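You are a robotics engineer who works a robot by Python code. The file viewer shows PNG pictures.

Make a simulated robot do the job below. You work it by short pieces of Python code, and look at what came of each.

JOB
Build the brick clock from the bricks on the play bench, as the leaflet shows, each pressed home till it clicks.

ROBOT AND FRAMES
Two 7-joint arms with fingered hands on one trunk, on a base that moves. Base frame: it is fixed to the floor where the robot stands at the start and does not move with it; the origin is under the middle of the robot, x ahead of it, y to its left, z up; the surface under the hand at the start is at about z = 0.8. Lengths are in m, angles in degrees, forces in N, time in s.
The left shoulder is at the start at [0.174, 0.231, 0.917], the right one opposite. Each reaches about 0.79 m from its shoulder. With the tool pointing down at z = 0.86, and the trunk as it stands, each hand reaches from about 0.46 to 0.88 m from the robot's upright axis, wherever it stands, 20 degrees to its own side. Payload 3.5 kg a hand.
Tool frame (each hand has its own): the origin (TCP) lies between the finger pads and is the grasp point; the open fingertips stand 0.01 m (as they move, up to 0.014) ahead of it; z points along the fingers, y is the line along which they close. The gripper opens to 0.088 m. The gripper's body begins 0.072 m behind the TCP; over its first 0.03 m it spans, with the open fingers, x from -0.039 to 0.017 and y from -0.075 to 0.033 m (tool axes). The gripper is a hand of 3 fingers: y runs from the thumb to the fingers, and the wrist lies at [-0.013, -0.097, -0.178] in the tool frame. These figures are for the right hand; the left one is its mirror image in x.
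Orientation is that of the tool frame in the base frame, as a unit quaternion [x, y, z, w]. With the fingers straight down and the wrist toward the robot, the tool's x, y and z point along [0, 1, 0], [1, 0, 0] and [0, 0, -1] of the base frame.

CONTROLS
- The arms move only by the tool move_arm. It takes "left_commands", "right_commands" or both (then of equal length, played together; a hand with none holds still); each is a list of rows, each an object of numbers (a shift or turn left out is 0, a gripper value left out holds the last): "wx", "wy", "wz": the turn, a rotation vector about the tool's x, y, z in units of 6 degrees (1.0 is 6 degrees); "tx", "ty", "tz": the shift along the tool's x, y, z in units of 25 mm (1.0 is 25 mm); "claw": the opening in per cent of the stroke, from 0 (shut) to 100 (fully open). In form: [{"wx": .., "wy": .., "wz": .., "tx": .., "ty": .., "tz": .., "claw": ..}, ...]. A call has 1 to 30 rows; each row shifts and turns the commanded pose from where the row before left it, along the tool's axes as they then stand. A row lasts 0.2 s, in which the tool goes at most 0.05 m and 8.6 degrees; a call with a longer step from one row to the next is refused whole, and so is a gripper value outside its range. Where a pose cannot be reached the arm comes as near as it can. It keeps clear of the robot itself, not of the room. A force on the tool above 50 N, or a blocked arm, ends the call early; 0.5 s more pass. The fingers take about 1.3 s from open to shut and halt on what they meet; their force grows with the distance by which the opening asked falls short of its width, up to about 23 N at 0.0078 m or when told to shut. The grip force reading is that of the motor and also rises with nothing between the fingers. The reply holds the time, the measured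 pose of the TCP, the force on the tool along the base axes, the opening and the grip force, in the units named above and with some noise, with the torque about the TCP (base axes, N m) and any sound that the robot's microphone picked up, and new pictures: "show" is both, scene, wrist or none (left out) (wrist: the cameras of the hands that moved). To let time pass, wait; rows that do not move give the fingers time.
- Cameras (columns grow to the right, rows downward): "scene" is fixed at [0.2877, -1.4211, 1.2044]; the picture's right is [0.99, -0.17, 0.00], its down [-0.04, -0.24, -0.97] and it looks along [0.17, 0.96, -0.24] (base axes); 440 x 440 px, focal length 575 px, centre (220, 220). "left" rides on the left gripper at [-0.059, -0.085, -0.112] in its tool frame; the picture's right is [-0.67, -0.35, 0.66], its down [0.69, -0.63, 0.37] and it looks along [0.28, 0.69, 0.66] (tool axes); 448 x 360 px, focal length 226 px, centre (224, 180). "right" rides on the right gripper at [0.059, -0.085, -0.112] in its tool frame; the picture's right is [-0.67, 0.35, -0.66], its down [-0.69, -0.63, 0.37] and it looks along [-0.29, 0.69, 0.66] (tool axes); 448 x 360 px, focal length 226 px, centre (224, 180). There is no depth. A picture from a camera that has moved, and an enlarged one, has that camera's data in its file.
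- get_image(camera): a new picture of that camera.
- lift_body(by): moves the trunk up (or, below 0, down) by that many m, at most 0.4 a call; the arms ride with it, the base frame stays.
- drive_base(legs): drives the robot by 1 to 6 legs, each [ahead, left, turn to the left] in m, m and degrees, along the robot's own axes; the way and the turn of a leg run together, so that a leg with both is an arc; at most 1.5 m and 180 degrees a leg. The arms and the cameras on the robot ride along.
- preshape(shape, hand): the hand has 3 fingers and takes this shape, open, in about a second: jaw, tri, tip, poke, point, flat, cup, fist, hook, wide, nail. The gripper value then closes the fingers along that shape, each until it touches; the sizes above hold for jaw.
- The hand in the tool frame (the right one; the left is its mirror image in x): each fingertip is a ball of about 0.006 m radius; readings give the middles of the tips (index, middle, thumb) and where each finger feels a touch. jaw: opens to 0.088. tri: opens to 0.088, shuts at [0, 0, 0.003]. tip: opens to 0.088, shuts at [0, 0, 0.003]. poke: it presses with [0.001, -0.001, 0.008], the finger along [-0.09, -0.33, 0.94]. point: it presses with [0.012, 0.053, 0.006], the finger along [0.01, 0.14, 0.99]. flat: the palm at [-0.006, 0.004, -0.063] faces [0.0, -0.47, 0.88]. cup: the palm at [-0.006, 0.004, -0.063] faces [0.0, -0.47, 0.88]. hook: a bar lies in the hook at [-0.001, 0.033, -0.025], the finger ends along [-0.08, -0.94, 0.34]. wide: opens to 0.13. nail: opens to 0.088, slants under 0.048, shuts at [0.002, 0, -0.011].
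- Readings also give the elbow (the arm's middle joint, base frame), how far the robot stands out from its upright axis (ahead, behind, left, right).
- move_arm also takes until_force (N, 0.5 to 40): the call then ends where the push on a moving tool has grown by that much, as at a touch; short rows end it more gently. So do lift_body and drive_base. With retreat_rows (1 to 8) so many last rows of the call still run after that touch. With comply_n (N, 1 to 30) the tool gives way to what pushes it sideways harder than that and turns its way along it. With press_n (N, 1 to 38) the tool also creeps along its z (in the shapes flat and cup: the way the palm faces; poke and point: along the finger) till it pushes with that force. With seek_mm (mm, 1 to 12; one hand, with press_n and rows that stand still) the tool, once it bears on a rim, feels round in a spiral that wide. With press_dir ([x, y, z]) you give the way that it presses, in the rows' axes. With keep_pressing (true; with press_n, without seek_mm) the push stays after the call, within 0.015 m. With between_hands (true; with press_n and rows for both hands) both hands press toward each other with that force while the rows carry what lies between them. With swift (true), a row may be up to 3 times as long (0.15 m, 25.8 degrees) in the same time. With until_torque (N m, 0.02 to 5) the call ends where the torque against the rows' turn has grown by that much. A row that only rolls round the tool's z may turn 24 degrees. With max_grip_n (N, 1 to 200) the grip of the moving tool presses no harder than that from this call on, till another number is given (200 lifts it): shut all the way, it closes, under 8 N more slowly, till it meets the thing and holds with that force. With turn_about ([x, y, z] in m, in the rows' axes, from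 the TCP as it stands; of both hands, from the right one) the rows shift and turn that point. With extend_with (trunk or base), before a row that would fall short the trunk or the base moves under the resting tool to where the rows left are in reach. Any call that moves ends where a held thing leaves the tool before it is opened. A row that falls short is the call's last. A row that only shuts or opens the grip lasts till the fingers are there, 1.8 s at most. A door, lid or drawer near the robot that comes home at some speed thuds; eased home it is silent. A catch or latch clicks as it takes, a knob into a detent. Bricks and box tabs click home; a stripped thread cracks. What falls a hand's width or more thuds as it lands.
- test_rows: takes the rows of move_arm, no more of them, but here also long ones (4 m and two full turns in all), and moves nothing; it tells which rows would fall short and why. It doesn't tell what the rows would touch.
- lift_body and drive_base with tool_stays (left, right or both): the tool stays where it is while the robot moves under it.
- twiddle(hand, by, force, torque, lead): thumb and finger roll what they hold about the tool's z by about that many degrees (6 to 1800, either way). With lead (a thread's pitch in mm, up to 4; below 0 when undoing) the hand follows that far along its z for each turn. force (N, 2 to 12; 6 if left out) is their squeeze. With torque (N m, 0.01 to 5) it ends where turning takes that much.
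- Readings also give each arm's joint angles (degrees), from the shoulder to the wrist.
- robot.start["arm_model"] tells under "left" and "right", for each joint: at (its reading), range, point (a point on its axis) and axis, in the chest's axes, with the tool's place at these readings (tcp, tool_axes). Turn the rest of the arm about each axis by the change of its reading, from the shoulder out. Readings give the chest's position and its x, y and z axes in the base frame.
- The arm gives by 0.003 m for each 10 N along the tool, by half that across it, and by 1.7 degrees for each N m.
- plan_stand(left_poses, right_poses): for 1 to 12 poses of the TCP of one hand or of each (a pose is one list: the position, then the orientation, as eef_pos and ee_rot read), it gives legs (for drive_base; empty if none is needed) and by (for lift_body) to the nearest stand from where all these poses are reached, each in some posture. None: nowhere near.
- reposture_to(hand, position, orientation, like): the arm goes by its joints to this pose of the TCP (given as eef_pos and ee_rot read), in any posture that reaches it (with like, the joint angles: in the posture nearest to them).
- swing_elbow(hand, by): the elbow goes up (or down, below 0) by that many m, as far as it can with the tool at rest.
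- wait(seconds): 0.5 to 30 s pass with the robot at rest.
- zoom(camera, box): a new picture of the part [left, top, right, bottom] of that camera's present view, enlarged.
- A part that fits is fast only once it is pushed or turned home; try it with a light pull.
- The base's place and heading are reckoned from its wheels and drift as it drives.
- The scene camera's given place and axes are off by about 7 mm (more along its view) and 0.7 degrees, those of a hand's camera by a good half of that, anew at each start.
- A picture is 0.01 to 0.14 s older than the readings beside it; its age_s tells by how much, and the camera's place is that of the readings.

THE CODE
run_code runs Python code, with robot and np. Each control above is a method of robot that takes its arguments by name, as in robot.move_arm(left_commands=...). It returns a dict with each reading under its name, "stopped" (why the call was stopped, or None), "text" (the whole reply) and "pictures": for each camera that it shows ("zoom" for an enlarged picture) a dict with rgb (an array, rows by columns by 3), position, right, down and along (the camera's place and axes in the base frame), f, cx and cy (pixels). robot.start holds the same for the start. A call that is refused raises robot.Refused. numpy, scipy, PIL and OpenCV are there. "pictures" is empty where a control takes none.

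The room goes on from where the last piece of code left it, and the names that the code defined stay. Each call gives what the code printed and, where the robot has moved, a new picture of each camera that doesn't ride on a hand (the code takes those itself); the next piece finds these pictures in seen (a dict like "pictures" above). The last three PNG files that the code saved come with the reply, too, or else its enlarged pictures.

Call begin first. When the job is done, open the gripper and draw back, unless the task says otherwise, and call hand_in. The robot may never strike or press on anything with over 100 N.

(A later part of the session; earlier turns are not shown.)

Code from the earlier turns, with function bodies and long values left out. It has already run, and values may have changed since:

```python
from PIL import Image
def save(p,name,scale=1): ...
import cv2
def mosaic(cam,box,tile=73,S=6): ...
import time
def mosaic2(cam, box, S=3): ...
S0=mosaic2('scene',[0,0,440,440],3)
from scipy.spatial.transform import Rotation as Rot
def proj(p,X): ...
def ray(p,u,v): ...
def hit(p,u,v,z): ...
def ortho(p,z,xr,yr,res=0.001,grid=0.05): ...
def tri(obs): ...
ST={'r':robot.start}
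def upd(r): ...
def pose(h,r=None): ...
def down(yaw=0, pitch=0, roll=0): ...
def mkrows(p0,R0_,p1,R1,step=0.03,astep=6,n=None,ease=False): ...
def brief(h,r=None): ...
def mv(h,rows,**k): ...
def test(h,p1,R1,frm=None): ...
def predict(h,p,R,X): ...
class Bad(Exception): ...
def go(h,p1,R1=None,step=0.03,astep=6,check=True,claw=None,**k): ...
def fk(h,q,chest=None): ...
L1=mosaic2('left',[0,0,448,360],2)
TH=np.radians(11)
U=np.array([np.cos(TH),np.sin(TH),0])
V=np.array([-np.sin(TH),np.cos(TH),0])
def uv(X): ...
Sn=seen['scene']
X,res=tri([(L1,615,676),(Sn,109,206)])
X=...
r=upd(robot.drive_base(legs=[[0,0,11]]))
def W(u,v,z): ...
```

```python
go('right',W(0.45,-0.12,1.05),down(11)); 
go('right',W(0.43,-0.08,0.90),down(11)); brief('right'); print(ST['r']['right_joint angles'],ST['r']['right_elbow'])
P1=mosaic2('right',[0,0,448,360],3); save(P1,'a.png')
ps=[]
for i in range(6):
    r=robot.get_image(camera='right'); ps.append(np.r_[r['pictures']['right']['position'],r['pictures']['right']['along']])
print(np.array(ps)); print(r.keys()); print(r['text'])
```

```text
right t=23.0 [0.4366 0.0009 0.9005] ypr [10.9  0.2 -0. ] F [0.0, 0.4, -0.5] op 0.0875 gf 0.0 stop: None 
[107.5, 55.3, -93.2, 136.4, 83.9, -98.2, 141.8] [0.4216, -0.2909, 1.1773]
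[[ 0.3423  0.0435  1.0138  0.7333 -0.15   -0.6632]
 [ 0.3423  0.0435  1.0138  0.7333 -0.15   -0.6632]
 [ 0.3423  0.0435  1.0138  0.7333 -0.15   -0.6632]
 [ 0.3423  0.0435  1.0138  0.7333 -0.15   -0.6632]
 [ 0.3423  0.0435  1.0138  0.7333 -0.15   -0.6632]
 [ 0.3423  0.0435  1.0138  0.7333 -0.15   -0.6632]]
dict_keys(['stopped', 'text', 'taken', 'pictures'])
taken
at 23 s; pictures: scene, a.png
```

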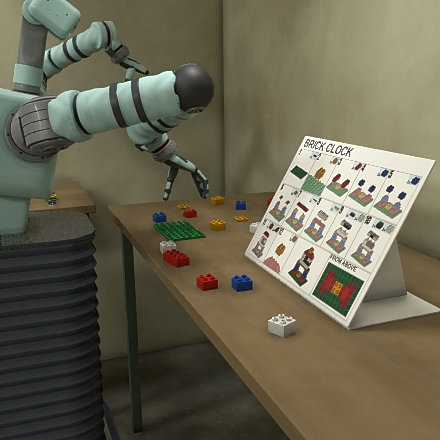

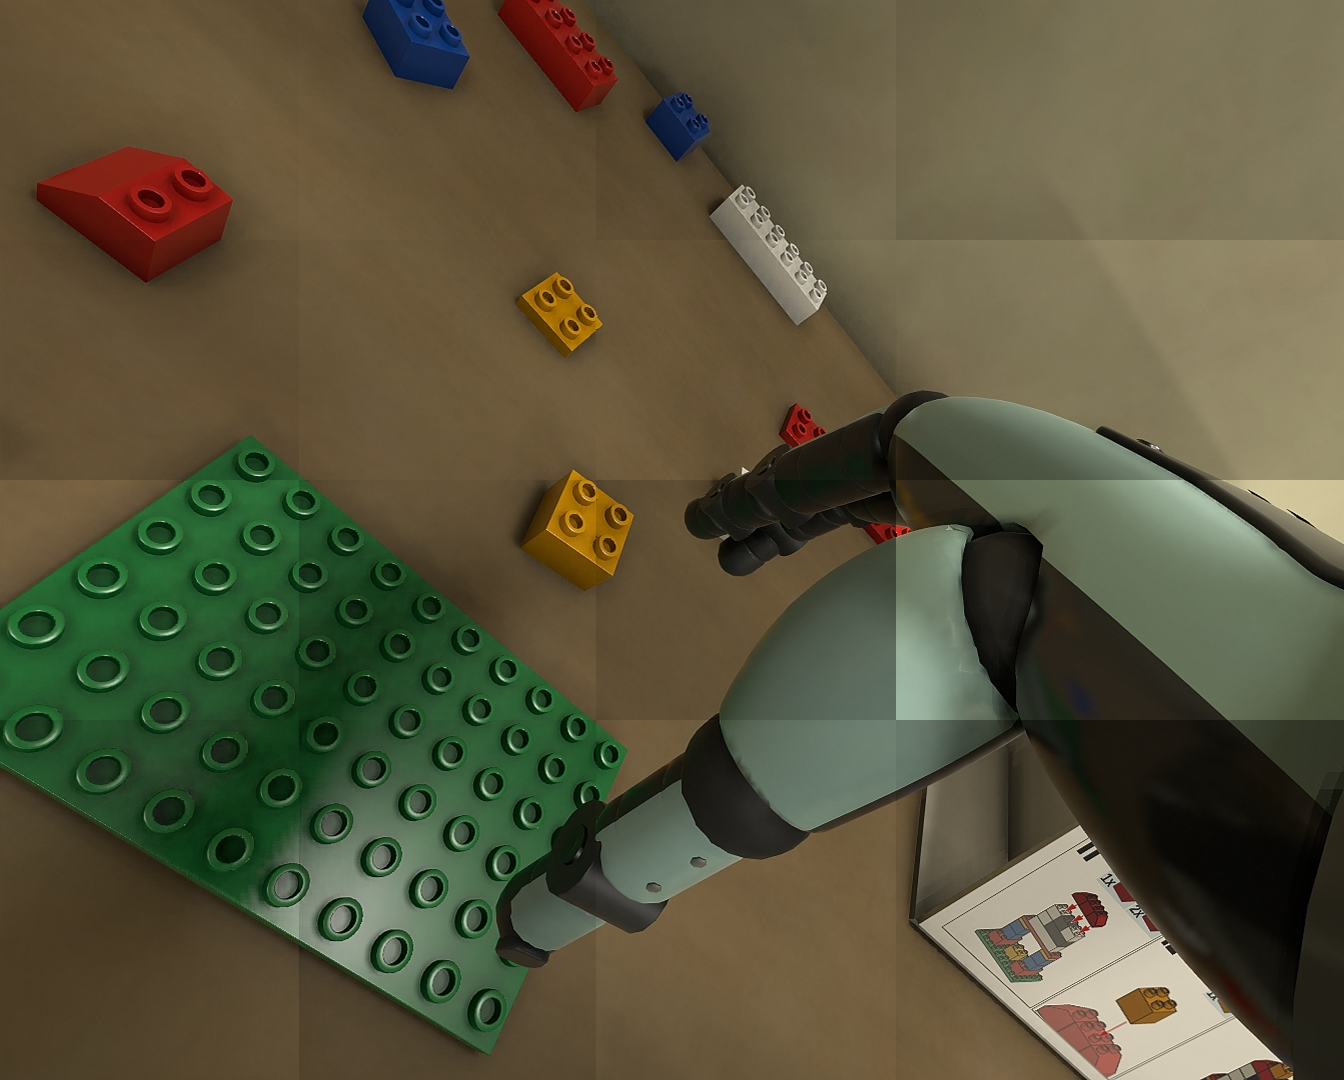

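```python
a=mosaic2('right',[150,80,224,200],6); b=mosaic2('right',[0,30,100,150],6)
Image.fromarray(np.hstack([a['rgb'],b['rgb']])).save('a.png')
for px in [(256,463),(608,753),(487,1011),(33,728),(36,626)]:
    X=hit(P1,*px,0.811);print(px,X,uv(X))
```

```text
(256, 463) [0.4415 0.1036 0.811 ] [0.4531 0.0175 0.811 ]
(608, 753) [ 0.4715 -0.0393  0.811 ] [ 0.4553 -0.1286  0.811 ]
(487, 1011) [ 0.3912 -0.0563  0.811 ] [ 0.3733 -0.1299  0.811 ]
(33, 728) [0.3649 0.0712 0.811 ] [0.3718 0.0003 0.811 ]
(36, 626) [0.3775 0.0903 0.811 ] [0.3878 0.0166 0.811 ]
at 23 s; pictures: a.png
```

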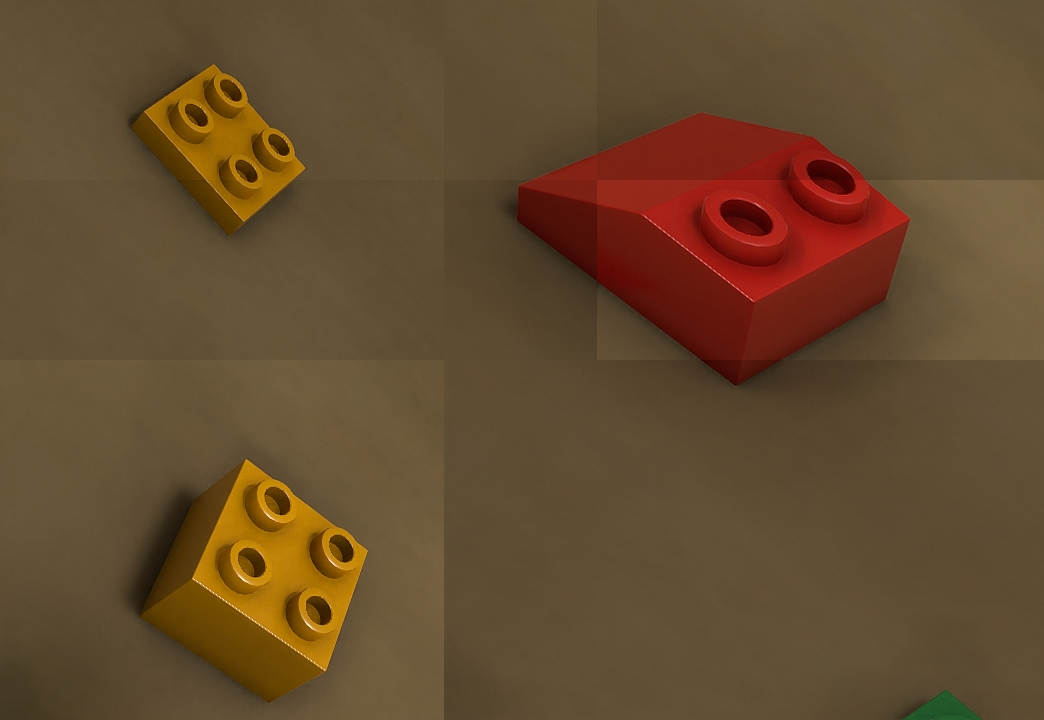

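```python
from scipy.ndimage import map_coordinates, gaussian_filter
from scipy.optimize import least_squares
DIM=dict(P=0.016,gap=0.0002,HB=0.0192,HP=0.0064,ro=0.0047,ri=0.0030,hs=0.0045,lip=0.004)
def T4(p,R):
    T=np.eye(4);T[:3,:3]=R.as_matrix() if isinstance(R,Rot) else R;T[:3,3]=p;return T
def Tz(p,yaw): return T4(p,Rot.from_euler('z',yaw,degrees=True))
def dT(x): return T4(x[:3],Rot.from_rotvec(x[3:6]))
def inv(T): return np.linalg.inv(T)
def ap(T,P): return np.asarray(P)@T[:3,:3].T+T[:3,3]
def camT(p):
    Rm=np.array([p['right'],p['down'],p['along']],float).T
    u_,s_,v_=np.linalg.svd(Rm); return T4(np.array(p['position'],float),u_@v_)
def model(nx,ny,kind='brick',ds=0.0012,nring=16,D=None,bottom=True):
    D=D or DIM; P=D['P']; H=D['HP'] if kind=='plate' else D['HB']
    a=nx*P/2-D['gap']/2;b=ny*P/2-D['gap']/2
    pts=[];tan=[];lab=[]
    def seg(p,q,l):
        p=np.array(p,float);q=np.array(q,float);L=np.linalg.norm(q-p);n=max(2,int(L/ds))
        for s in (np.arange(n)+0.5)/n:
            if min(s,1-s)*L<0.0006: continue
            pts.append(p+(q-p)*s);tan.append((q-p)/L);lab.append(l)
    planes=[([1,0,0],a),([-1,0,0],a),([0,1,0],b),([0,-1,0],b),([0,0,1],H),([0,0,-1],0)]
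    studs=[((i-(nx-1)/2)*P,(j-(ny-1)/2)*P) for i in range(nx) for j in range(ny)]
    c=[(a,b),(-a,b),(-a,-b),(a,-b)]
    if kind=='slope': # slope falls toward +x
        lp=D['lip']; studs=[s for s in studs if s[0]<0]
        ct=[(0,b),(-a,b),(-a,-b),(0,-b)]
        for i in range(4): seg((*ct[i],H),(*ct[(i+1)%4],H),0)
        for s in(1,-1):
            seg((0,s*b,H),(a,s*b,lp),0); seg((-a,s*b,0),(-a,s*b,H),1); seg((a,s*b,0),(a,s*b,lp),1)
        seg((a,b,lp),(a,-b,lp),0)
        n=np.array([H-lp,0,a]);n/=np.linalg.norm(n);planes.append((n,n[2]*H))
    else:
        for i in range(4):
            seg((*c[i],H),(*c[(i+1)%4],H),0); seg((*c[i],0),(*c[i],H),1)
    if bottom:
        for i in range(4): seg((*c[i],0),(*c[(i+1)%4],0),2)
    for sx,sy in studs:
        for r_,l in((D['ro'],3),(D['ri'],4)):
            for t in (np.arange(nring)+0.5)*2*np.pi/nring:
                pts.append((sx+r_*np.cos(t),sy+r_*np.sin(t),H+D['hs']));tan.append((-np.sin(t),np.cos(t),0));lab.append(l)
    return dict(P=np.array(pts,float),T=np.array(tan,float),L=np.array(lab),N=np.array([p[0] for p in planes],float),d=np.array([p[1] for p in planes]),studs=np.array(studs),H=H,nx=nx,ny=ny,kind=kind)
def inside(m,Q,e=0.00012):
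    ins=((Q@m['N'].T-m['d'])<-e).all(-1)
    P=DIM['P']; zz=(Q[...,2]>m['H']-2*e)&(Q[...,2]<m['H']+DIM['hs']-e)
    i=np.clip(np.round(Q[...,0]/P+(m['nx']-1)/2),0,(m['nx']-1) if m['kind']!='slope' else 0);j=np.clip(np.round(Q[...,1]/P+(m['ny']-1)/2),0,m['ny']-1)
    rr=np.hypot(Q[...,0]-(i-(m['nx']-1)/2)*P,Q[...,1]-(j-(m['ny']-1)/2)*P)
    return ins|(zz&(rr<DIM['ro']+0.0003))
def visible(m,c):
    d=c-m['P'];d/=np.linalg.norm(d,axis=1)[:,None]
    s=np.r_[np.arange(0.0006,0.02,0.0008),np.arange(0.02,0.06,0.003)]
    Q=m['P'][:,None]+d[:,None]*s[None,:,None]
    return ~inside(m,Q).any(1)
def pj(p,Xc): return np.stack([p['cx']+p['f']*Xc[...,0]/Xc[...,2],p['cy']+p['f']*Xc[...,1]/Xc[...,2]],-1)
def prep(p):
    if 'g' not in p:
        im=np.asarray(p['rgb']).astype(np.float32)
        p['g']=[gaussian_filter(np.sqrt(im[...,k]+4)*16,0.8) for k in range(3)]
    return p['g']
def edges(p,m,Tco,rng,vis=None,thr=2.5):
    g=prep(p);h_,w_=g[0].shape
    v=visible(m,inv(Tco)[:3,3]) if vis is None else vis.copy()
    Xc=ap(Tco,m['P']);u=pj(p,Xc);u2=pj(p,ap(Tco,m['P']+1e-4*m['T']))
    t=u2-u;tl=np.linalg.norm(t,axis=1);t/=tl[:,None]+1e-12;n=np.c_[-t[:,1],t[:,0]]
    v&=(Xc[:,2]>0.02)&(u[:,0]>3)&(u[:,0]<w_-3)&(u[:,1]>3)&(u[:,1]<h_-3)
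    if 'mask' in p:
        ui=np.clip(u.astype(int),0,[w_-1,h_-1]); v&=p['mask'][ui[:,1],ui[:,0]]
    idx=np.where(v)[0]
    if len(idx)==0: return idx,np.zeros((0,2)),np.zeros((0,2)),np.zeros(0)
    s=np.arange(-rng-1,rng+1.01,0.5)
    prof=0
    for o in(-1,0,1):
        q=u[idx,None]+n[idx,None]*s[None,:,None]+o*t[idx,None]-0.5
        prof=prof+np.stack([map_coordinates(c,[q[...,1],q[...,0]],order=1,mode='nearest') for c in g],-1)/3
    G=np.linalg.norm(prof[:,2:]-prof[:,:-2],axis=-1)/np.sqrt(3);s=s[1:-1]
    pk=(G[:,1:-1]>=G[:,:-2])&(G[:,1:-1]>=G[:,2:])
    sc=np.sqrt(G[:,1:-1])*pk*np.exp(-0.5*(s[1:-1]/(0.8*rng))**2)
    k=sc.argmax(1)+1;ar=np.arange(len(idx))
    a,b,c=G[ar,k-1],G[ar,k],G[ar,k+1]
    off=s[k]+0.5*np.clip(0.5*(a-c)/(a-2*b+c-1e-9),-1,1)
    ok=(sc.max(1)>0)&(b>thr)
    return idx[ok],(u[idx]+n[idx]*off[:,None])[ok],n[idx][ok],np.minimum(b[ok]/10,1)**0.5
def fitgen(items,x0,rngs,scale=None,prior=None):
    # items: list of (pic, model, f(x)->T_cam_obj); rngs in mm
    x=np.array(x0,float)
    for rg in rngs:
        E=[]
        for p,m,f in items:
            T=f(x); pxmm=p['f']/np.linalg.norm(T[:3,3])*1e-3
            E.append(edges(p,m,T,max(1.5,rg*pxmm))+(pxmm,))
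        def res(x):
            o=[]
            for (p,m,f),(i,q,n,w,pxmm) in zip(items,E):
                o.append(((pj(p,ap(f(x),m['P'][i]))-q)*n).sum(1)/pxmm*w)
            if prior is not None: o.append(prior(x))
            return np.concatenate(o)
        so=least_squares(res,x,loss='cauchy',f_scale=max(0.1,rg/4),x_scale=scale if scale is not None else 1e-3,max_nfev=15)
        x=so.x
    r_=res(x)
    return x,dict(n=len(r_),med=float(np.median(abs(r_))),inl=float((abs(r_)<0.2).mean()),E=E)
def overlay(p,mTs,s=2):
    im=cv2.resize(np.asarray(p['rgb']).astype(np.uint8),None,fx=s,fy=s,interpolation=cv2.INTER_CUBIC)
    for k,(m,T) in enumerate(mTs):
        v=visible(m,inv(T)[:3,3]);u=pj(p,ap(T,m['P'][v]))*s-0.5
        for a in u:
            if abs(a).max()<5000: cv2.circle(im,(int(a[0]*16),int(a[1]*16)),14,[(0,255,255),(255,0,255),(0,255,0)][k%3],-1,cv2.LINE_AA,4)
    return im
CAL={'right':np.eye(4),'left':np.eye(4)}
def snap(h,box=None):
    if box is None: p=robot.get_image(camera=h)['pictures'][h]
    else: p=robot.zoom(camera=h,box=[float(b) for b in box])['pictures']['zoom']
    p=dict(p);p['h']=h;p['tool']=T4(*pose(h));return p
def WC(p): return camT(p)@CAL[p['h']]
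def boxfor(h,Xw,margin=0.25,minw=74.7):
    p=snap(h);u=pj(p,ap(inv(WC(p)),Xw));lo=u.min(0);hi=u.max(0);c=(lo+hi)/2
    w=min(448,max(minw,(hi[0]-lo[0])*(1+margin),(hi[1]-lo[1])*(1+margin)*448/360));hh=w*360/448
    x0=np.clip(c[0]-w/2,0,448-w);y0=np.clip(c[1]-hh/2,0,360-hh)
    return [x0,y0,x0+w,y0+hh]
MPL=model(6,10,'plate',ds=0.002,nring=12)
# initial plate pose in the camera from clicked studs
P1['h']='right'
st=lambda i,j:[(i-2.5)*0.016,(j-4.5)*0.016,0.0064+0.0045]
obj=np.array([st(5,9),st(5,0),st(0,0),st(0,8),st(1,9)]);img=np.array([(256,463),(608,753),(487,1011),(33,728),(36,626)],float)
T0=inv(camT(P1))@Tz(W(0.414,-0.056,0.8),11)
x=least_squares(lambda x:(pj(P1,ap(T0@dT(x),obj))-img).ravel(),np.zeros(6));T0=T0@dT(x.x);print(x.fun)
pics=[snap('right',b) for b in([0,140,150,260],[70,150,220,270],[0,220,150,340],[60,240,210,360])]
x,inf=fitgen([(p,MPL,lambda x:T0@dT(x)) for p in pics],np.zeros(6),[1,0.6,0.4,0.3]);print(x,inf['n'],inf['med'],inf['inl'])
T0=T0@dT(x);print(camT(P1)@T0)
Image.fromarray(np.hstack([overlay(p,[(MPL,T0)]) for p in pics[:2]])).save('a.png')
```

```text
[-0.5735 -0.1168  0.5195  1.5279  0.0678 -0.8614  0.308   0.1647 -0.2632 -0.3413]
[ 0.0001 -0.0002  0.0012 -0.0037  0.0037 -0.0002] 2843 0.09764511056174391 0.7759409074920858
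[[ 0.9792 -0.2029 -0.0042  0.4153]
 [ 0.203   0.9792  0.0043  0.0238]
 [ 0.0032 -0.0051  1.      0.8046]
 [ 0.      0.      0.      1.    ]]
at 23 s; pictures: a.png
```

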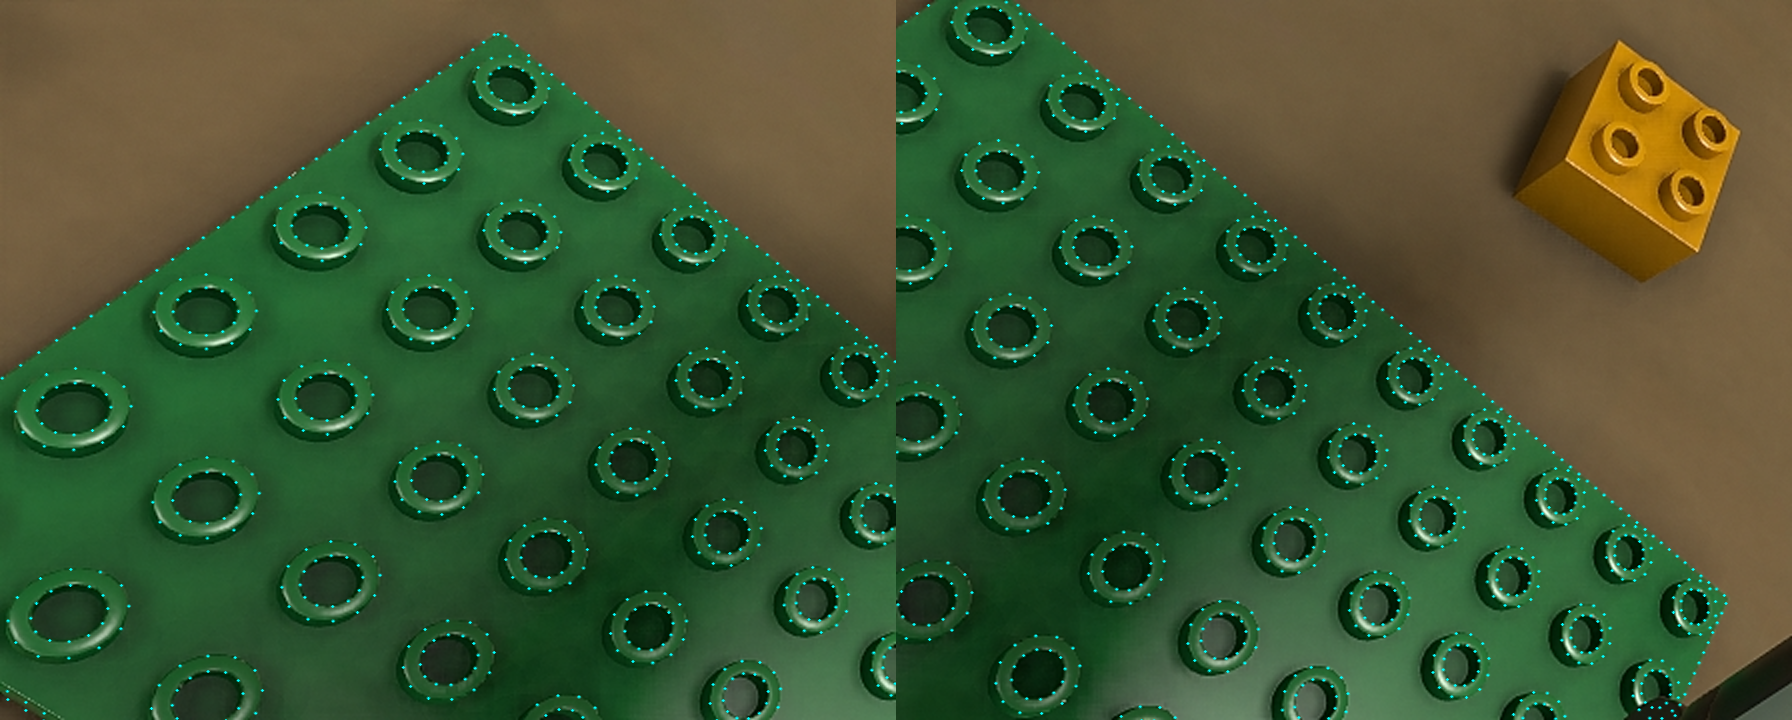

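```python
POLY=np.array([(680,505),(760,445),(880,400),(930,385),(1100,420),(1344,560),(1344,1080),(1285,1080),(1100,860),(1020,745),(810,840),(760,865),(670,925),(640,938),(600,930),(550,970),(495,965),(492,900),(545,850),(575,795),(680,750),(715,705),(760,630),(830,570),(740,582),(715,560),(690,540)])/3
def handmask(p,dil=5):
    q=POLY.copy()
    if p['h']=='left': q[:,0]=448-q[:,0]; dil+=4
    k=p['f']/225.9; q=(q-[224,180])*k+[p['cx'],p['cy']]
    m=np.zeros(np.asarray(p['rgb']).shape[:2],np.uint8); cv2.fillPoly(m,[q.astype(np.int32)],1); cv2.polylines(m,[q.astype(np.int32)],True,1,max(1,int(dil*k)))
    p['mask']=m==0; return p
TPL=camT(P1)@T0
def tiles(h,Xw,w=130):
    p=snap(h);u=pj(p,ap(inv(WC(p)),Xw));lo=np.clip(u.min(0)-6,0,[448,360]);hi=np.clip(u.max(0)+6,0,[448,360]);hh=w*360/448
    nx=int(np.ceil((hi[0]-lo[0])/w));ny=int(np.ceil((hi[1]-lo[1])/hh));o=[]
    for i in range(nx):
        for j in range(ny):
            c=lo+(hi-lo)*[(i+.5)/nx,(j+.5)/ny];x0=np.clip(c[0]-w/2,0,448-w);y0=np.clip(c[1]-hh/2,0,360-hh)
            o.append(snap(h,[x0,y0,x0+w,y0+hh]))
    return o
def calview(h):
    upd(robot.wait(seconds=0.5))
    ps=[handmask(p) for p in tiles(h,ap(TPL,MPL['P']))]
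    T=inv(WC(ps[0]))@TPL
    x,inf=fitgen([(p,MPL,lambda x:T@dT(x)) for p in ps],np.zeros(6),[3,2,1,0.6,0.4,0.3]);T=T@dT(x)
    Tw=WC(ps[0])@T
    print(inf['n'],round(inf['med'],3),round(inf['inl'],2),Tw[:3,3],Rot.from_matrix(Tw[:3,:3]).as_euler('zyx',degrees=True).round(2))
    return dict(ps=ps,T=T,inf=inf)
VR=[calview('right')]
for (u_,v_,z_),o in [((0.42,-0.10,0.87),(11,0,0)),((0.42,-0.12,0.88),(35,0,0)),((0.42,-0.10,0.88),(60,0,0)),((0.42,-0.10,0.90),(25,0,18)),((0.43,-0.13,0.90),(11,0,-15)),((0.43,-0.10,0.90),(11,-18,0)),((0.41,-0.10,0.90),(11,15,0)),((0.43,-0.10,0.90),(-15,0,0)),((0.43,-0.10,0.97),(11,0,0))]:
    try:
        go('right',W(u_,v_,z_),down(*o)); VR.append(calview('right'))
    except Bad as e: print(o,str(e)[:150])
```

```text
2533 0.097 0.79 [0.4154 0.0238 0.8046] [11.71 -0.22 -0.3 ]
1644 0.133 0.68 [0.417  0.0235 0.8011] [11.79 -0.64  0.13]
2720 0.086 0.85 [0.4163 0.0217 0.8042] [11.65 -0.35 -0.2 ]
873 0.091 0.77 [0.4158 0.0265 0.8037] [11.72 -0.12 -0.04]
1751 0.092 0.87 [0.4154 0.0215 0.8042] [11.67 -0.27 -0.21]
1864 0.084 0.83 [0.4159 0.0242 0.8031] [11.65 -0.3  -0.23]
2240 0.075 0.89 [0.4158 0.0228 0.8034] [11.55 -0.25 -0.32]
1690 0.117 0.71 [0.4174 0.0228 0.8003] [11.73 -0.4  -0.46]
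1720 0.095 0.85 [0.4159 0.0255 0.8032] [11.67  0.01 -0.42]
2277 0.199 0.5 [0.4172 0.0222 0.7994] [11.9  -4.41  0.99]
at 42 s; pictures: scene, 291_zoom.png, 292_zoom.png, 293_zoom.png
```

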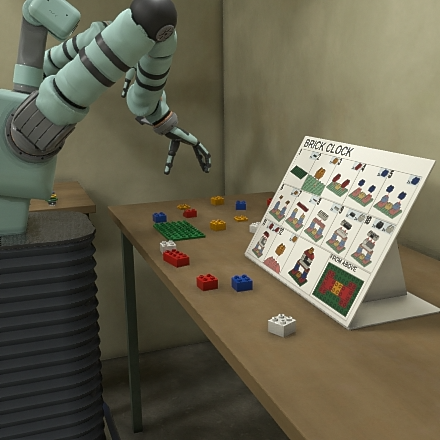

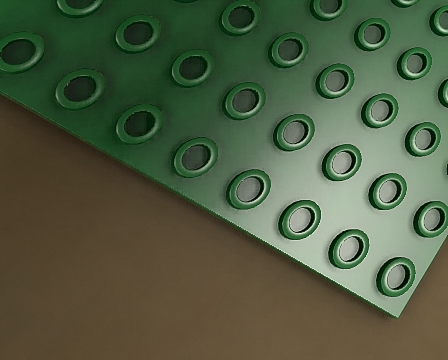

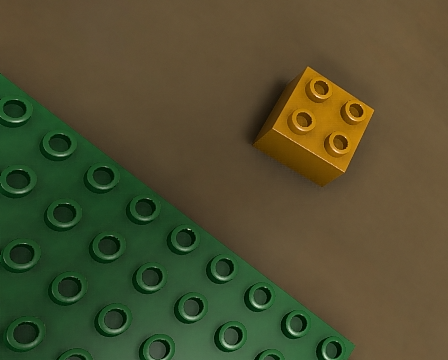

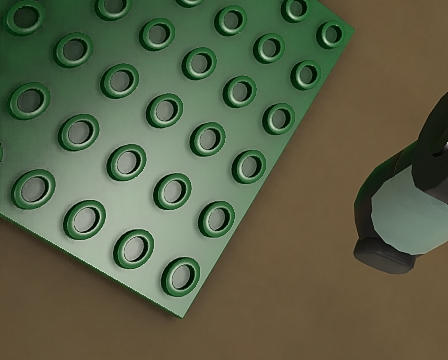

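```python
def dummy(): Image.fromarray(np.zeros((8,8,3),np.uint8)).save('a.png')
def jac_model(m):
    L=m['L'];P=m['P'];J={}
    z=np.zeros_like(P)
    a=z.copy();a[L>=3,2]=1;J['hs']=a
    rad=np.c_[m['T'][:,1],-m['T'][:,0],np.zeros(len(P))]
    J['ro']=rad*(L==3)[:,None];J['ri']=rad*(L==4)[:,None]
    a=z.copy();a[L==2,2]=-1;J['H']=a
    a=z.copy();mx=abs(P[L<3,:2]).max(0);a[:,0]=np.sign(P[:,0])*(abs(P[:,0])>mx[0]-1e-6);a[:,1]=np.sign(P[:,1])*(abs(P[:,1])>mx[1]-1e-6);a[L>=3]=0;J['side']=a
    J['scale']=P*[1,1,0]
    return J
def bundle(views,h,rngs,names=('hs','ro','ri','H','side','scale'),level=False,perview=True):
    global TPL
    J=jac_model(MPL);nv=len(views)
    x=np.zeros(12+len(names)+(6*nv if perview else 0));C0=CAL[h].copy();T0=TPL.copy()
    def geo(x):
        P=MPL['P']+sum(x[12+k]*J[n] for k,n in enumerate(names)) if names else MPL['P']
        Ts=[]
        for k,v in enumerate(views):
            p=v['ps'][0];d=dT(x[12+len(names)+6*k:][:6]) if perview else np.eye(4)
            Ts.append(inv(p['tool']@d@inv(p['tool'])@camT(p)@C0@dT(x[:6]))@T0@dT(x[6:12]))
        return P,Ts
    for rg in rngs:
        P,Ts=geo(x);m=dict(MPL);m['P']=P;E=[]
        for v,T in zip(views,Ts):
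            vis=visible(MPL,inv(T)[:3,3]);e=[]
            for p in v['ps']:
                pxmm=p['f']/np.linalg.norm(T[:3,3])*1e-3;e.append(edges(p,m,T,max(1.5,rg*pxmm),vis)+(pxmm,))
            E.append(e)
        def res(x):
            P,Ts=geo(x);o=[]
            for v,T,e in zip(views,Ts,E):
                for p,(i,q,n,w,pxmm) in zip(v['ps'],e):
                    r_=((pj(p,ap(T,P[i]))-q)*n).sum(1)/pxmm*w; c=max(0.1,rg/4)
                    o.append(np.sign(r_)*c*np.sqrt(np.log1p((r_/c)**2)))
            if perview: o.append((x[12+len(names):].reshape(-1,6)/[2e-4,2e-4,2e-4,1e-3,1e-3,1e-3]).ravel()*0.4)
            return np.concatenate(o)
        x=least_squares(res,x,x_scale=1e-3,max_nfev=8).x
    r_=res(x);print('med',np.median(abs(r_)),'cal',x[:3]*1e3,np.degrees(x[3:6]),dict(zip(names,(x[12:12+len(names)]*1e3).round(3))))
    Tn=T0@dT(x[6:12]);print('plate',Tn[:3,3],Rot.from_matrix(Tn[:3,:3]).as_euler('zyx',degrees=True))
    if perview: print((x[12+len(names):].reshape(-1,6)*[1e3,1e3,1e3,57.3,57.3,57.3]).round(2))
    return C0@dT(x[:6]),Tn,x
# linear start from the good single-view poses
good=[v for v in VR if v['inf']['inl']>0.76]
def rs(x):
    o=[]
    for v in good:
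        D=inv(TPL@dT(x[6:]))@camT(v['ps'][0])@dT(x[:6])@v['T'];o+=[D[:3,3]*1e3,Rot.from_matrix(D[:3,:3]).as_rotvec()*100]
    return np.concatenate(o)
so=least_squares(rs,np.zeros(12),x_scale=1e-3);print(so.x,so.fun.reshape(-1,6).round(2))
CAL['right']=dT(so.x[:6]);TPL=TPL@dT(so.x[6:])
t0=time.time();C,Tn,x=bundle(VR,'right',[1,0.6,0.4,0.3]);print(time.time()-t0)
dummy()
```

```text
[-0.0002  0.0012  0.0021  0.0037 -0.0098 -0.      0.0002  0.0004 -0.0032  0.0062  0.0052  0.0054] [[-0.26  0.22  0.69  0.05 -0.05  0.06]
 [-0.23 -2.09  0.33 -0.06 -0.05 -0.04]
 [ 0.14  2.63 -0.35 -0.04  0.44  0.08]
 [-1.06 -1.07  0.45  0.11 -0.19  0.09]
 [ 0.04 -0.17 -0.33  0.14 -0.08 -0.16]
 [ 0.57 -1.15 -0.2  -0.22 -0.09 -0.02]
 [ 0.79  1.64 -0.6   0.02  0.02 -0.  ]]
med 0.07771153565772758 cal [-0.7083  1.3303 -0.2995] [0.2798 0.0658 0.0376] {'hs': np.float64(-0.518), 'ro': np.float64(-0.128), 'ri': np.float64(0.007), 'H': np.float64(0.155), 'side': np.float64(-0.29), 'scale': np.float64(7.639)}
plate [0.4153 0.0243 0.8001] [12.169  -0.0771  0.2379]
[[-0.06 -0.03  0.62 -0.03 -0.01  0.03]
 [ 0.15 -0.24  0.09  0.02  0.02 -0.03]
 [ 0.19  0.18  0.41  0.03 -0.02 -0.02]
 [-0.11 -0.45 -0.07  0.01 -0.01  0.01]
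 [ 0.31  0.7   0.37 -0.02 -0.   -0.03]
 [ 0.2  -0.03 -0.24 -0.05  0.05 -0.05]
 [-0.22 -0.16 -0.24  0.01  0.02  0.04]
 [-0.09 -0.09 -0.52 -0.01  0.02  0.02]
 [-0.18  0.18 -0.3  -0.01 -0.01  0.01]
 [-0.21 -0.08 -0.13  0.05 -0.04  0.03]]
16.26324701309204
at 42 s; pictures: a.png
```

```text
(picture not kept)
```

```python
CAL['right']=C;TPL=Tn
DIM.update(hs=0.004,ro=0.0046,gap=0.0004)
MPL=model(6,10,'plate',ds=0.002,nring=12)
for v in VR:
    T=inv(WC(v['ps'][0]))@TPL@dT(np.zeros(6))
    x,inf=fitgen([(p,MPL,lambda x:T@dT(x)) for p in v['ps']],np.zeros(6),[1,0.6,0.4,0.3,0.3]);v['T']=T@dT(x);v['inf']=inf
    Tw=WC(v['ps'][0])@v['T']
    print(inf['n'],round(inf['med'],3),round(inf['inl'],2),Tw[:3,3],Rot.from_matrix(Tw[:3,:3]).as_euler('zyx',degrees=True).round(2))
J=jac_model(MPL);names=('hs','ro','ri','H','side')
def res(x):
    P=MPL['P']+sum(x[4+k]*J[n] for k,n in enumerate(names));o=[]
    for k,v in enumerate(VR):
        T=v['T']@dT(x[9+6*k:][:6])
        for p,(i,q,n,w,pxmm) in zip(v['ps'],v['inf']['E']):
            Xc=ap(T,P[i]);a=Xc[:,:2]/Xc[:,2:];a=a*(1+x[0]+x[1]*(a**2).sum(1))[:,None]+x[2:4]
            r_=((a*p['f']+[p['cx'],p['cy']]-q)*n).sum(1)/pxmm*w;c=0.1
            o.append(np.sign(r_)*c*np.sqrt(np.log1p((r_/c)**2)))
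    return np.concatenate(o)
so=least_squares(res,np.zeros(9+6*len(VR)),x_scale=1e-3,max_nfev=15);print(so.x[:9]*1e3,np.sum(res(so.x*0)**2),np.sum(so.fun**2))
dummy()
```

```text
2581 0.069 0.89 [0.4148 0.0245 0.8021] [12.18  0.    0.11]
1625 0.138 0.64 [0.4161 0.024  0.799 ] [12.27 -0.34  0.84]
1698 0.171 0.57 [0.4156 0.0239 0.8   ] [11.94 -1.04 -0.1 ]
742 0.084 0.78 [0.4152 0.0242 0.8007] [12.09 -0.09 -0.01]
1749 0.054 0.97 [0.4142 0.0231 0.8022] [12.08 -0.14  0.18]
1879 0.075 0.9 [0.4149 0.024  0.8012] [12.1   0.16  0.18]
1381 0.101 0.77 [0.4149 0.0245 0.801 ] [12.14 -0.07 -0.05]
1662 0.156 0.61 [0.4155 0.0239 0.799 ] [12.1   0.33  0.35]
1077 0.149 0.6 [0.4158 0.0246 0.7995] [12.33 -2.78  1.14]
2429 0.199 0.5 [0.4159 0.0236 0.7993] [12.16 -1.15  1.2 ]
[-2.5507  0.1157 -0.7459  1.2808  0.1443 -0.0236  0.0031  0.3198 -0.084 ] 174.77161993587032 167.0355343134629
at 42 s; pictures: a.png
```

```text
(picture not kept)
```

```python
ims=[overlay(VR[k]['ps'][j],[(MPL,VR[k]['T'])],1.5) for k,j in((9,0),(9,2),(1,0),(1,1))]
Image.fromarray(np.vstack([np.hstack(ims[:2]),np.hstack(ims[2:])])).save('a.png')
for k in (9,1,0):
    print([(p['f'],p['cx'],p['cy'],p['age_s'],p['position'].tolist()) for p in VR[k]['ps']])
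```

```text
[(778.2, 771.7, 99.2, 0.025, [0.3467, 0.0244, 1.0825]), (778.2, 771.7, -216.7, 0.025, [0.3467, 0.0244, 1.0825]), (778.2, 556.4, 99.2, 0.025, [0.3467, 0.0244, 1.0825]), (778.2, 556.4, -216.7, 0.025, [0.3467, 0.0244, 1.0825])]
[(778.2, 771.7, 318.0, 0.016, [0.3382, 0.0235, 0.9827]), (778.2, 771.7, 41.0, 0.016, [0.3382, 0.0235, 0.9827]), (778.5, 771.9, -236.3, 0.016, [0.3382, 0.0235, 0.9827]), (778.2, 420.0, 318.0, 0.016, [0.3382, 0.0235, 0.9827]), (778.2, 420.0, 41.0, 0.016, [0.3382, 0.0235, 0.9827]), (778.5, 420.1, -236.3, 0.016, [0.3382, 0.0235, 0.9827])]
[(778.2, 771.7, 194.3, 0.017, [0.3423, 0.0435, 1.0134]), (778.2, 771.7, -56.5, 0.017, [0.3423, 0.0435, 1.0134]), (778.2, 771.7, -260.1, 0.017, [0.3423, 0.0435, 1.0134]), (778.2, 439.3, 194.3, 0.017, [0.3423, 0.0435, 1.0134]), (778.2, 439.3, -56.5, 0.017, [0.3423, 0.0435, 1.0134]), (778.2, 439.3, -260.1, 0.017, [0.3423, 0.0435, 1.0134])]
at 42 s; pictures: a.png
```

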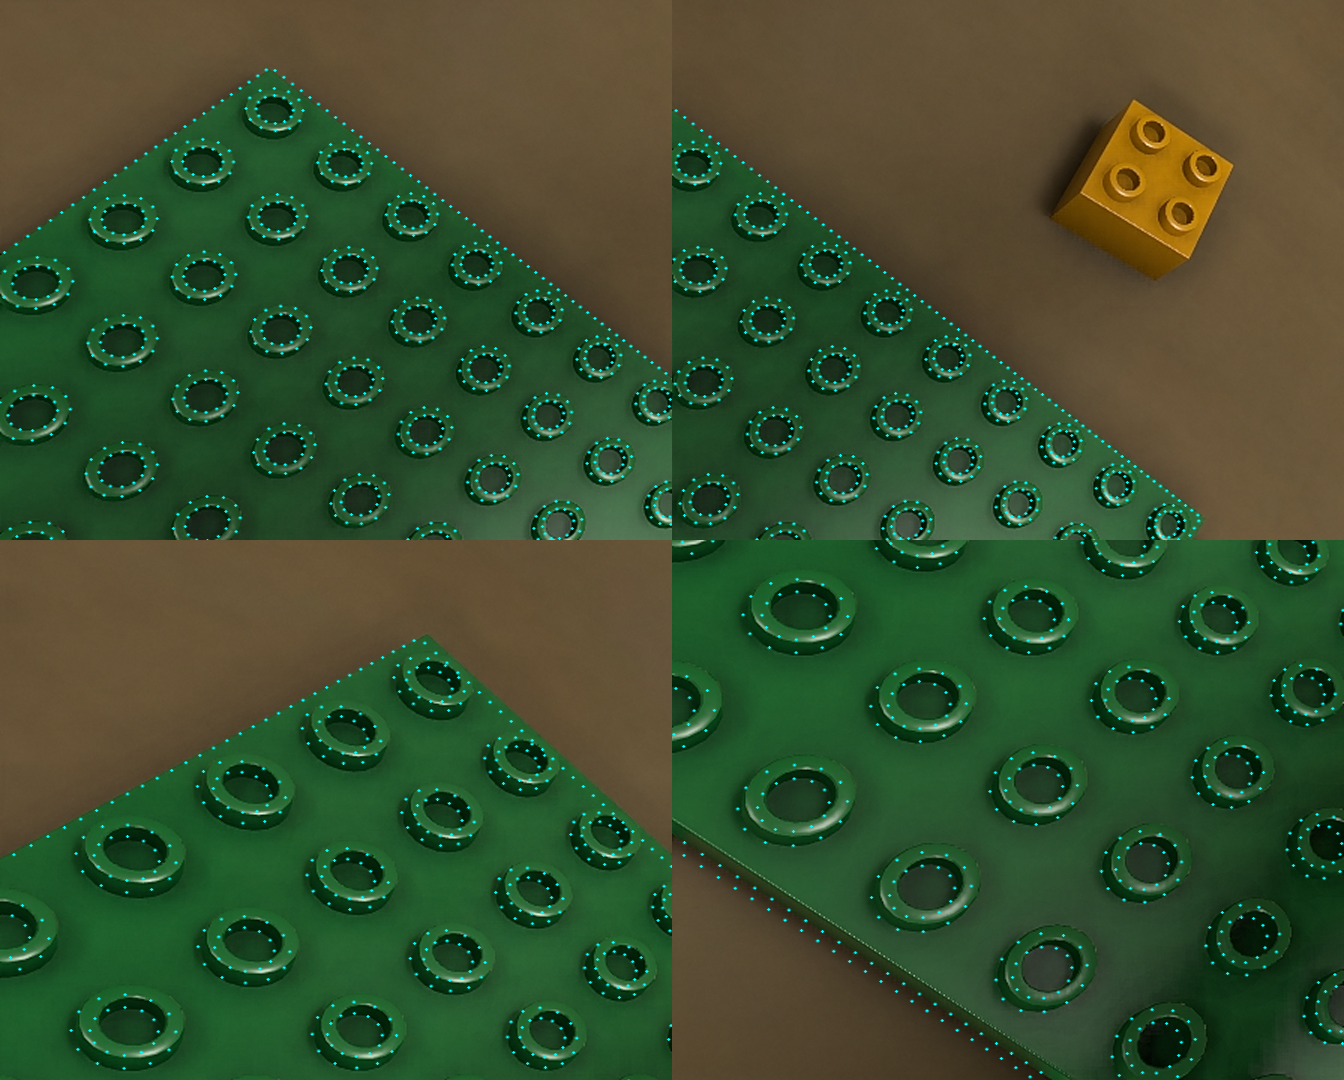

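```python
def score(items,x):
    s=0;N=0
    for p,m,f in items:
        T=f(x);pxmm=p['f']/np.linalg.norm(T[:3,3])*1e-3
        i,q,n,w=edges(p,m,T,max(1.5,0.3*pxmm));r_=((pj(p,ap(T,m['P'][i]))-q)*n).sum(1)/pxmm
        s+=(w*np.exp(-0.5*(r_/max(0.12,0.5/pxmm))**2)).sum()
    return s
def multi(items,starts,rngs,**k):
    best=None
    for x0 in starts:
        x,inf=fitgen(items,x0,rngs,**k);inf['score']=score(items,x)
        if best is None or inf['score']>best[1]['score']: best=(x,inf)
    return best
def refit(v,Tw0):
    T=inv(WC(v['ps'][0]))@Tw0
    x,inf=multi([(p,MPL,lambda x:T@dT(x)) for p in v['ps']],[[0,0,z,0,0,0] for z in(0,0.0015,0.003)],[1,0.6,0.4,0.3,0.3]);v['T']=T@dT(x);v['inf']=inf
    Tw=WC(v['ps'][0])@v['T']
    print(inf['n'],round(inf['med'],3),round(inf['inl'],2),Tw[:3,3],Rot.from_matrix(Tw[:3,:3]).as_euler('zyx',degrees=True).round(2))
t0=time.time()
for v in VR: refit(v,Tz([0.4148,0.024,0.801],12.1))
print(time.time()-t0)
so=least_squares(res,np.zeros(9+6*len(VR)),x_scale=1e-3,max_nfev=15);print(so.x[:9]*1e3,np.sum(res(so.x*0)**2),np.sum(so.fun**2))
dummy()
```

```text
2581 0.069 0.89 [0.4148 0.0245 0.8021] [12.18  0.    0.11]
1416 0.099 0.71 [0.415  0.0242 0.8016] [12.1  -0.09  0.12]
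1538 0.094 0.79 [0.4148 0.0237 0.8018] [12.17  0.06  0.35]
704 0.072 0.83 [0.4147 0.0252 0.8012] [12.17  0.28  0.1 ]
1749 0.054 0.97 [0.4142 0.0231 0.8022] [12.08 -0.14  0.18]
1879 0.075 0.9 [0.4149 0.024  0.8012] [12.1   0.16  0.18]
2301 0.053 0.96 [0.4161 0.0232 0.801 ] [12.14 -0.06 -0.04]
1926 0.072 0.87 [0.4159 0.0237 0.802 ] [12.08 -0.02  0.22]
929 0.133 0.65 [0.4152 0.0243 0.7996] [12.12 -0.13 -0.64]
2558 0.091 0.78 [0.4152 0.0231 0.802 ] [12.15  0.04  0.09]
15.960288763046265
[-1.0474 -0.7959  1.1847 -0.142   0.0955 -0.0215  0.0033  0.006  -0.1248] 126.808072916456 111.3535514076317
at 42 s; pictures: a.png
```

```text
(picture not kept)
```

```python
for k in (1,8,9,4):
    v=VR[k]
    for p,(i,q,n,w,pxmm) in zip(v['ps'],v['inf']['E']):
        if len(i)<20: continue
        r_=((pj(p,ap(v['T'],MPL['P'][i]))-q)*n).sum(1)
        o=np.linalg.lstsq(n,r_,rcond=None)[0]
        print(k,p['f'],p['cx'],p['cy'],len(i),o.round(2),np.median(abs(r_)).round(2),round(pxmm,1))
ims=[overlay(VR[k]['ps'][j],[(MPL,VR[k]['T'])],1.5) for k,j in((8,0),(8,1),(1,0),(1,1))]
Image.fromarray(np.vstack([np.hstack(ims[:2]),np.hstack(ims[2:])])).save('a.png')
```

```text
1 778.2 771.7 318.0 249 [ 0.07 -0.09] 0.4 4.0
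1 778.2 771.7 41.0 296 [ 0.08 -0.19] 0.51 4.0
1 778.5 771.9 -236.3 73 [ 0.31 -0.5 ] 0.63 4.0
1 778.2 420.0 318.0 127 [ 0.07 -0.21] 0.36 4.0
1 778.2 420.0 41.0 476 [ 0.14 -0.11] 0.42 4.0
1 778.5 420.1 -236.3 195 [-0.01  0.11] 0.59 4.0
8 778.2 771.7 69.9 237 [ 0.03 -0.09] 0.55 3.6
8 778.5 771.9 -249.4 210 [-0.02 -0.07] 0.53 3.6
8 778.2 486.5 69.9 241 [-0.19 -0.05] 0.47 3.6
8 778.5 486.6 -249.4 241 [ 0.07 -0.05] 0.51 3.6
9 778.2 771.7 99.2 726 [0.08 0.07] 0.2 2.7
9 778.2 771.7 -216.7 643 [-0.03  0.15] 0.36 2.7
9 778.2 556.4 99.2 521 [-0.05  0.06] 0.25 2.7
9 778.2 556.4 -216.7 668 [-0.03  0.16] 0.31 2.7
4 778.5 724.7 107.6 644 [ 0.02 -0.04] 0.18 3.3
4 778.5 724.7 -237.3 193 [-0.    0.05] 0.19 3.3
4 778.5 362.2 107.6 596 [ 0.02 -0.07] 0.19 3.3
4 778.5 362.2 -237.3 316 [-0.02  0.03] 0.22 3.3
at 42 s; pictures: a.png
```

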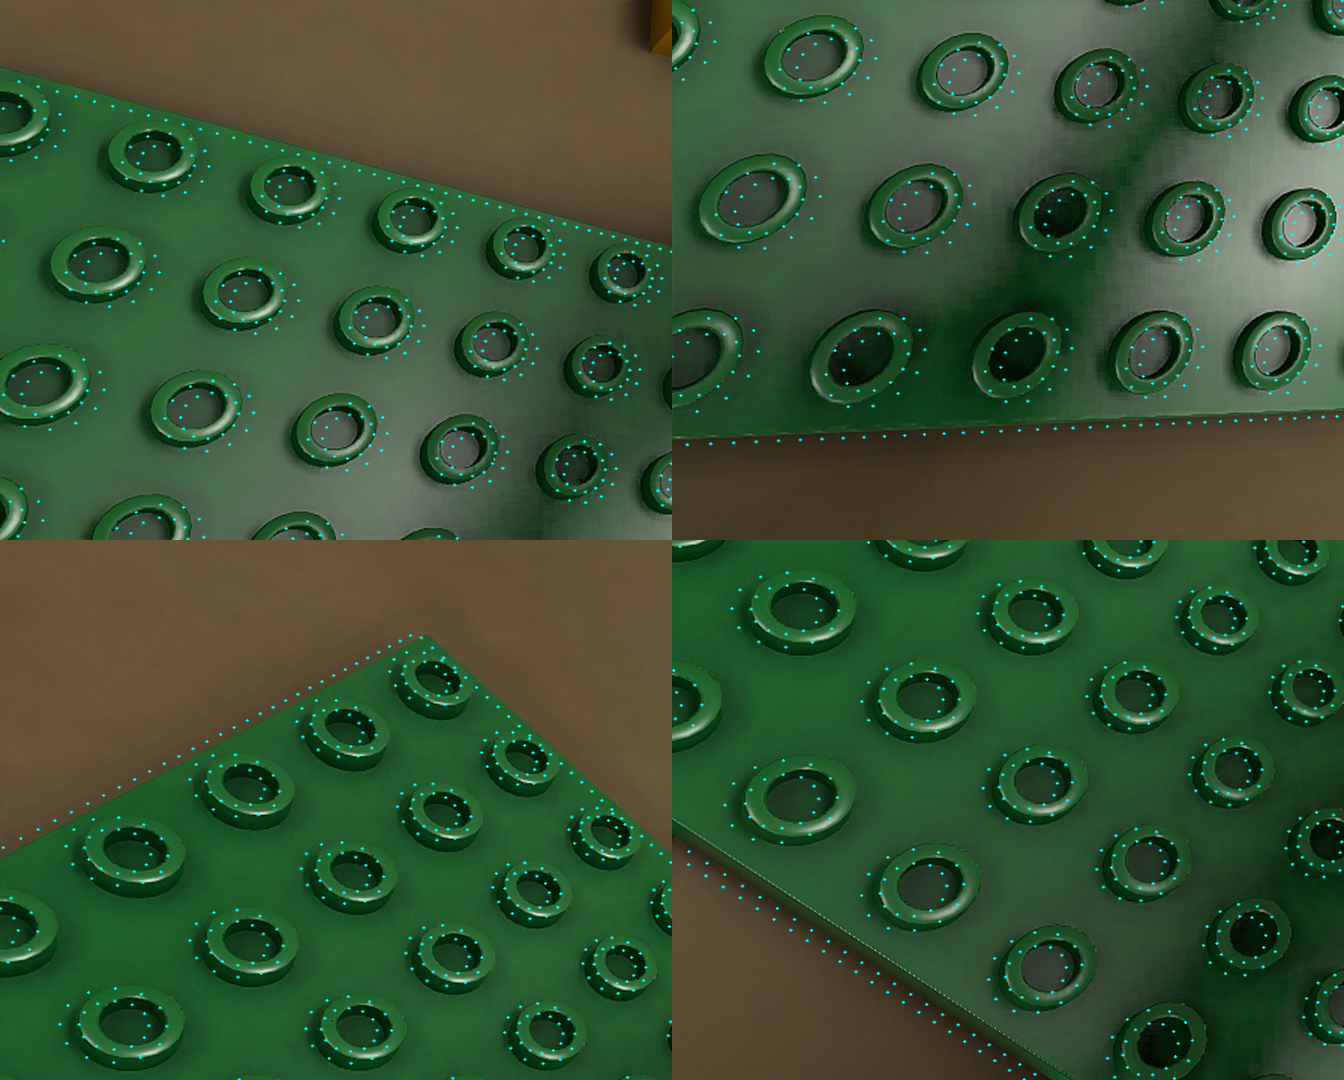

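```python
def tensor(p,sig):
    key=('J',round(sig,1))
    if key not in p:
        g=prep(p);a=b=c=0
        for ch in g:
            gy,gx=np.gradient(ch);a=a+gx*gx;b=b+gx*gy;c=c+gy*gy
        mag=np.sqrt((a+c)/3);k=np.minimum(mag,8)/(a+c+1e-6)
        Js=[gaussian_filter(z*k,key[1]) for z in(a,b,c)]
        p[key]=np.stack([(Js[0]-Js[2]),2*Js[1],Js[0]+Js[2]],-1).astype(np.float32)
    return p[key]
def gridscore(items,xs,sigmm=0.25):
    xs=np.array(xs);S=np.zeros(len(xs));xm=xs.mean(0)
    for p,m,f in items:
        T=f(xm);pxmm=p['f']/np.linalg.norm(T[:3,3])*1e-3;Jt=tensor(p,max(0.7,sigmm*pxmm));h_,w_=Jt.shape[:2]
        v=visible(m,inv(T)[:3,3]);u=pj(p,ap(T,m['P']));v&=(u[:,0]>-20)&(u[:,0]<w_+20)&(u[:,1]>-20)&(u[:,1]<h_+20)
        if 'mask' in p:
            ui=np.clip(u.astype(int),0,[w_-1,h_-1]); v&=p['mask'][ui[:,1],ui[:,0]]
        P=m['P'][v];Tn=m['T'][v]
        if len(P)==0: continue
        t=pj(p,ap(T,P+1e-4*Tn))-u[v];an=np.arctan2(t[:,1],t[:,0])+np.pi/2;c2,s2=np.cos(2*an),np.sin(2*an)
        for k,x in enumerate(xs):
            q=pj(p,ap(f(x),P)).astype(int);ok=(q[:,0]>=0)&(q[:,0]<w_)&(q[:,1]>=0)&(q[:,1]<h_)
            j=Jt[q[ok,1],q[ok,0]];S[k]+=(j[:,0]*c2[ok]+j[:,1]*s2[ok]).sum()
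    return S
def fit6(pics,m,Tco,R=4,rngs=(0.8,0.5,0.3,0.3),prior=None):
    items=[(p,m,lambda x:Tco@dT(x)) for p in pics]
    d=inv(Tco)[:3,3];d=d/np.linalg.norm(d);e1=np.cross(d,[0,0,1.]);e1/=np.linalg.norm(e1);e2=np.cross(d,e1)
    g=np.arange(-R,R+.01,0.4)*1e-3
    xs=[np.r_[a*e1+b*e2,0,0,0] for a in g for b in g];S=gridscore(items,xs)
    x,inf=fitgen(items,xs[S.argmax()],rngs,prior=prior);inf['x']=x
    return Tco@dT(x),inf
def eul(T): return Rot.from_matrix(T[:3,:3]).as_euler('zyx',degrees=True).round(2)
def refit(v,Tw0):
    v['T'],inf=fit6(v['ps'],MPL,inv(WC(v['ps'][0]))@Tw0,R=5);v['inf']=inf
    Tw=WC(v['ps'][0])@v['T']
    print(inf['n'],round(inf['med'],3),round(inf['inl'],2),Tw[:3,3],eul(Tw))
t0=time.time()
for v in VR: refit(v,Tz([0.4148,0.024,0.8015],12.1))
print(time.time()-t0)
so=least_squares(res,np.zeros(9+6*len(VR)),x_scale=1e-3,max_nfev=15);print(so.x[:9]*1e3,np.sum(res(so.x*0)**2),np.sum(so.fun**2))
def handeye(views,h,Tp):
    def rs(x):
        o=[]
        for v in views:
            D=inv(Tp@dT(x[6:]))@camT(v['ps'][0])@dT(x[:6])@v['T'];o+=[D[:3,3]*1e3,Rot.from_matrix(D[:3,:3]).as_rotvec()*100]
        return np.concatenate(o)
    so=least_squares(rs,np.zeros(12),x_scale=1e-3);Tn=Tp@dT(so.x[6:]);print(so.x[:3]*1e3,np.degrees(so.x[3:6]),Tn[:3,3],eul(Tn));print(so.fun.reshape(-1,6).round(2))
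    return dT(so.x[:6]),Tn
C,Tn=handeye(VR,'right',TPL)
dummy()
```

```text
2581 0.069 0.89 [0.4148 0.0245 0.8021] [12.18  0.    0.11]
2060 0.061 0.93 [0.4165 0.0237 0.8017] [12.06 -0.03  0.03]
2751 0.052 0.97 [0.4152 0.022  0.8019] [12.1  -0.04  0.15]
2173 0.052 0.98 [0.416  0.0196 0.8013] [12.15  0.08  0.09]
1749 0.054 0.97 [0.4142 0.0231 0.8022] [12.08 -0.14  0.18]
1879 0.075 0.9 [0.4149 0.024  0.8012] [12.1   0.16  0.18]
2301 0.054 0.96 [0.4161 0.0232 0.801 ] [12.14 -0.06 -0.04]
1926 0.072 0.87 [0.4159 0.0237 0.802 ] [12.08 -0.02  0.22]
1721 0.079 0.85 [0.4155 0.0262 0.8008] [12.16 -0.02  0.09]
2559 0.091 0.78 [0.4152 0.0231 0.802 ] [12.15  0.04  0.09]
8.404860973358154
[-0.0778 -0.3462  1.2054 -0.19    0.1025 -0.0228 -0.0051  0.0316 -0.1228] 127.19750315408398 104.00366727967916
[1.9076 1.328  4.6167] [ 0.5603 -0.3222  0.1662] [0.42   0.0227 0.8023] [12.02 -0.18  0.17]
[[-0.35  0.76  0.46 -0.03 -0.01  0.1 ]
 [ 1.14 -0.39  0.09 -0.18 -0.04 -0.1 ]
 [ 0.01  0.16  0.35  0.16 -0.07 -0.04]
 [-0.13 -0.39 -0.22  0.23  0.25  0.04]
 [-0.81  0.46 -0.07  0.11 -0.2  -0.17]
 [-0.28  0.48  0.06  0.15  0.19  0.06]
 [ 0.27 -0.65  0.51 -0.26 -0.08  0.05]
 [ 0.63 -0.35 -0.64  0.1  -0.1  -0.06]
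 [-0.55  0.66 -0.91 -0.23 -0.01  0.07]
 [ 0.08 -0.74  0.36 -0.05  0.06  0.05]]
at 42 s; pictures: a.png
```

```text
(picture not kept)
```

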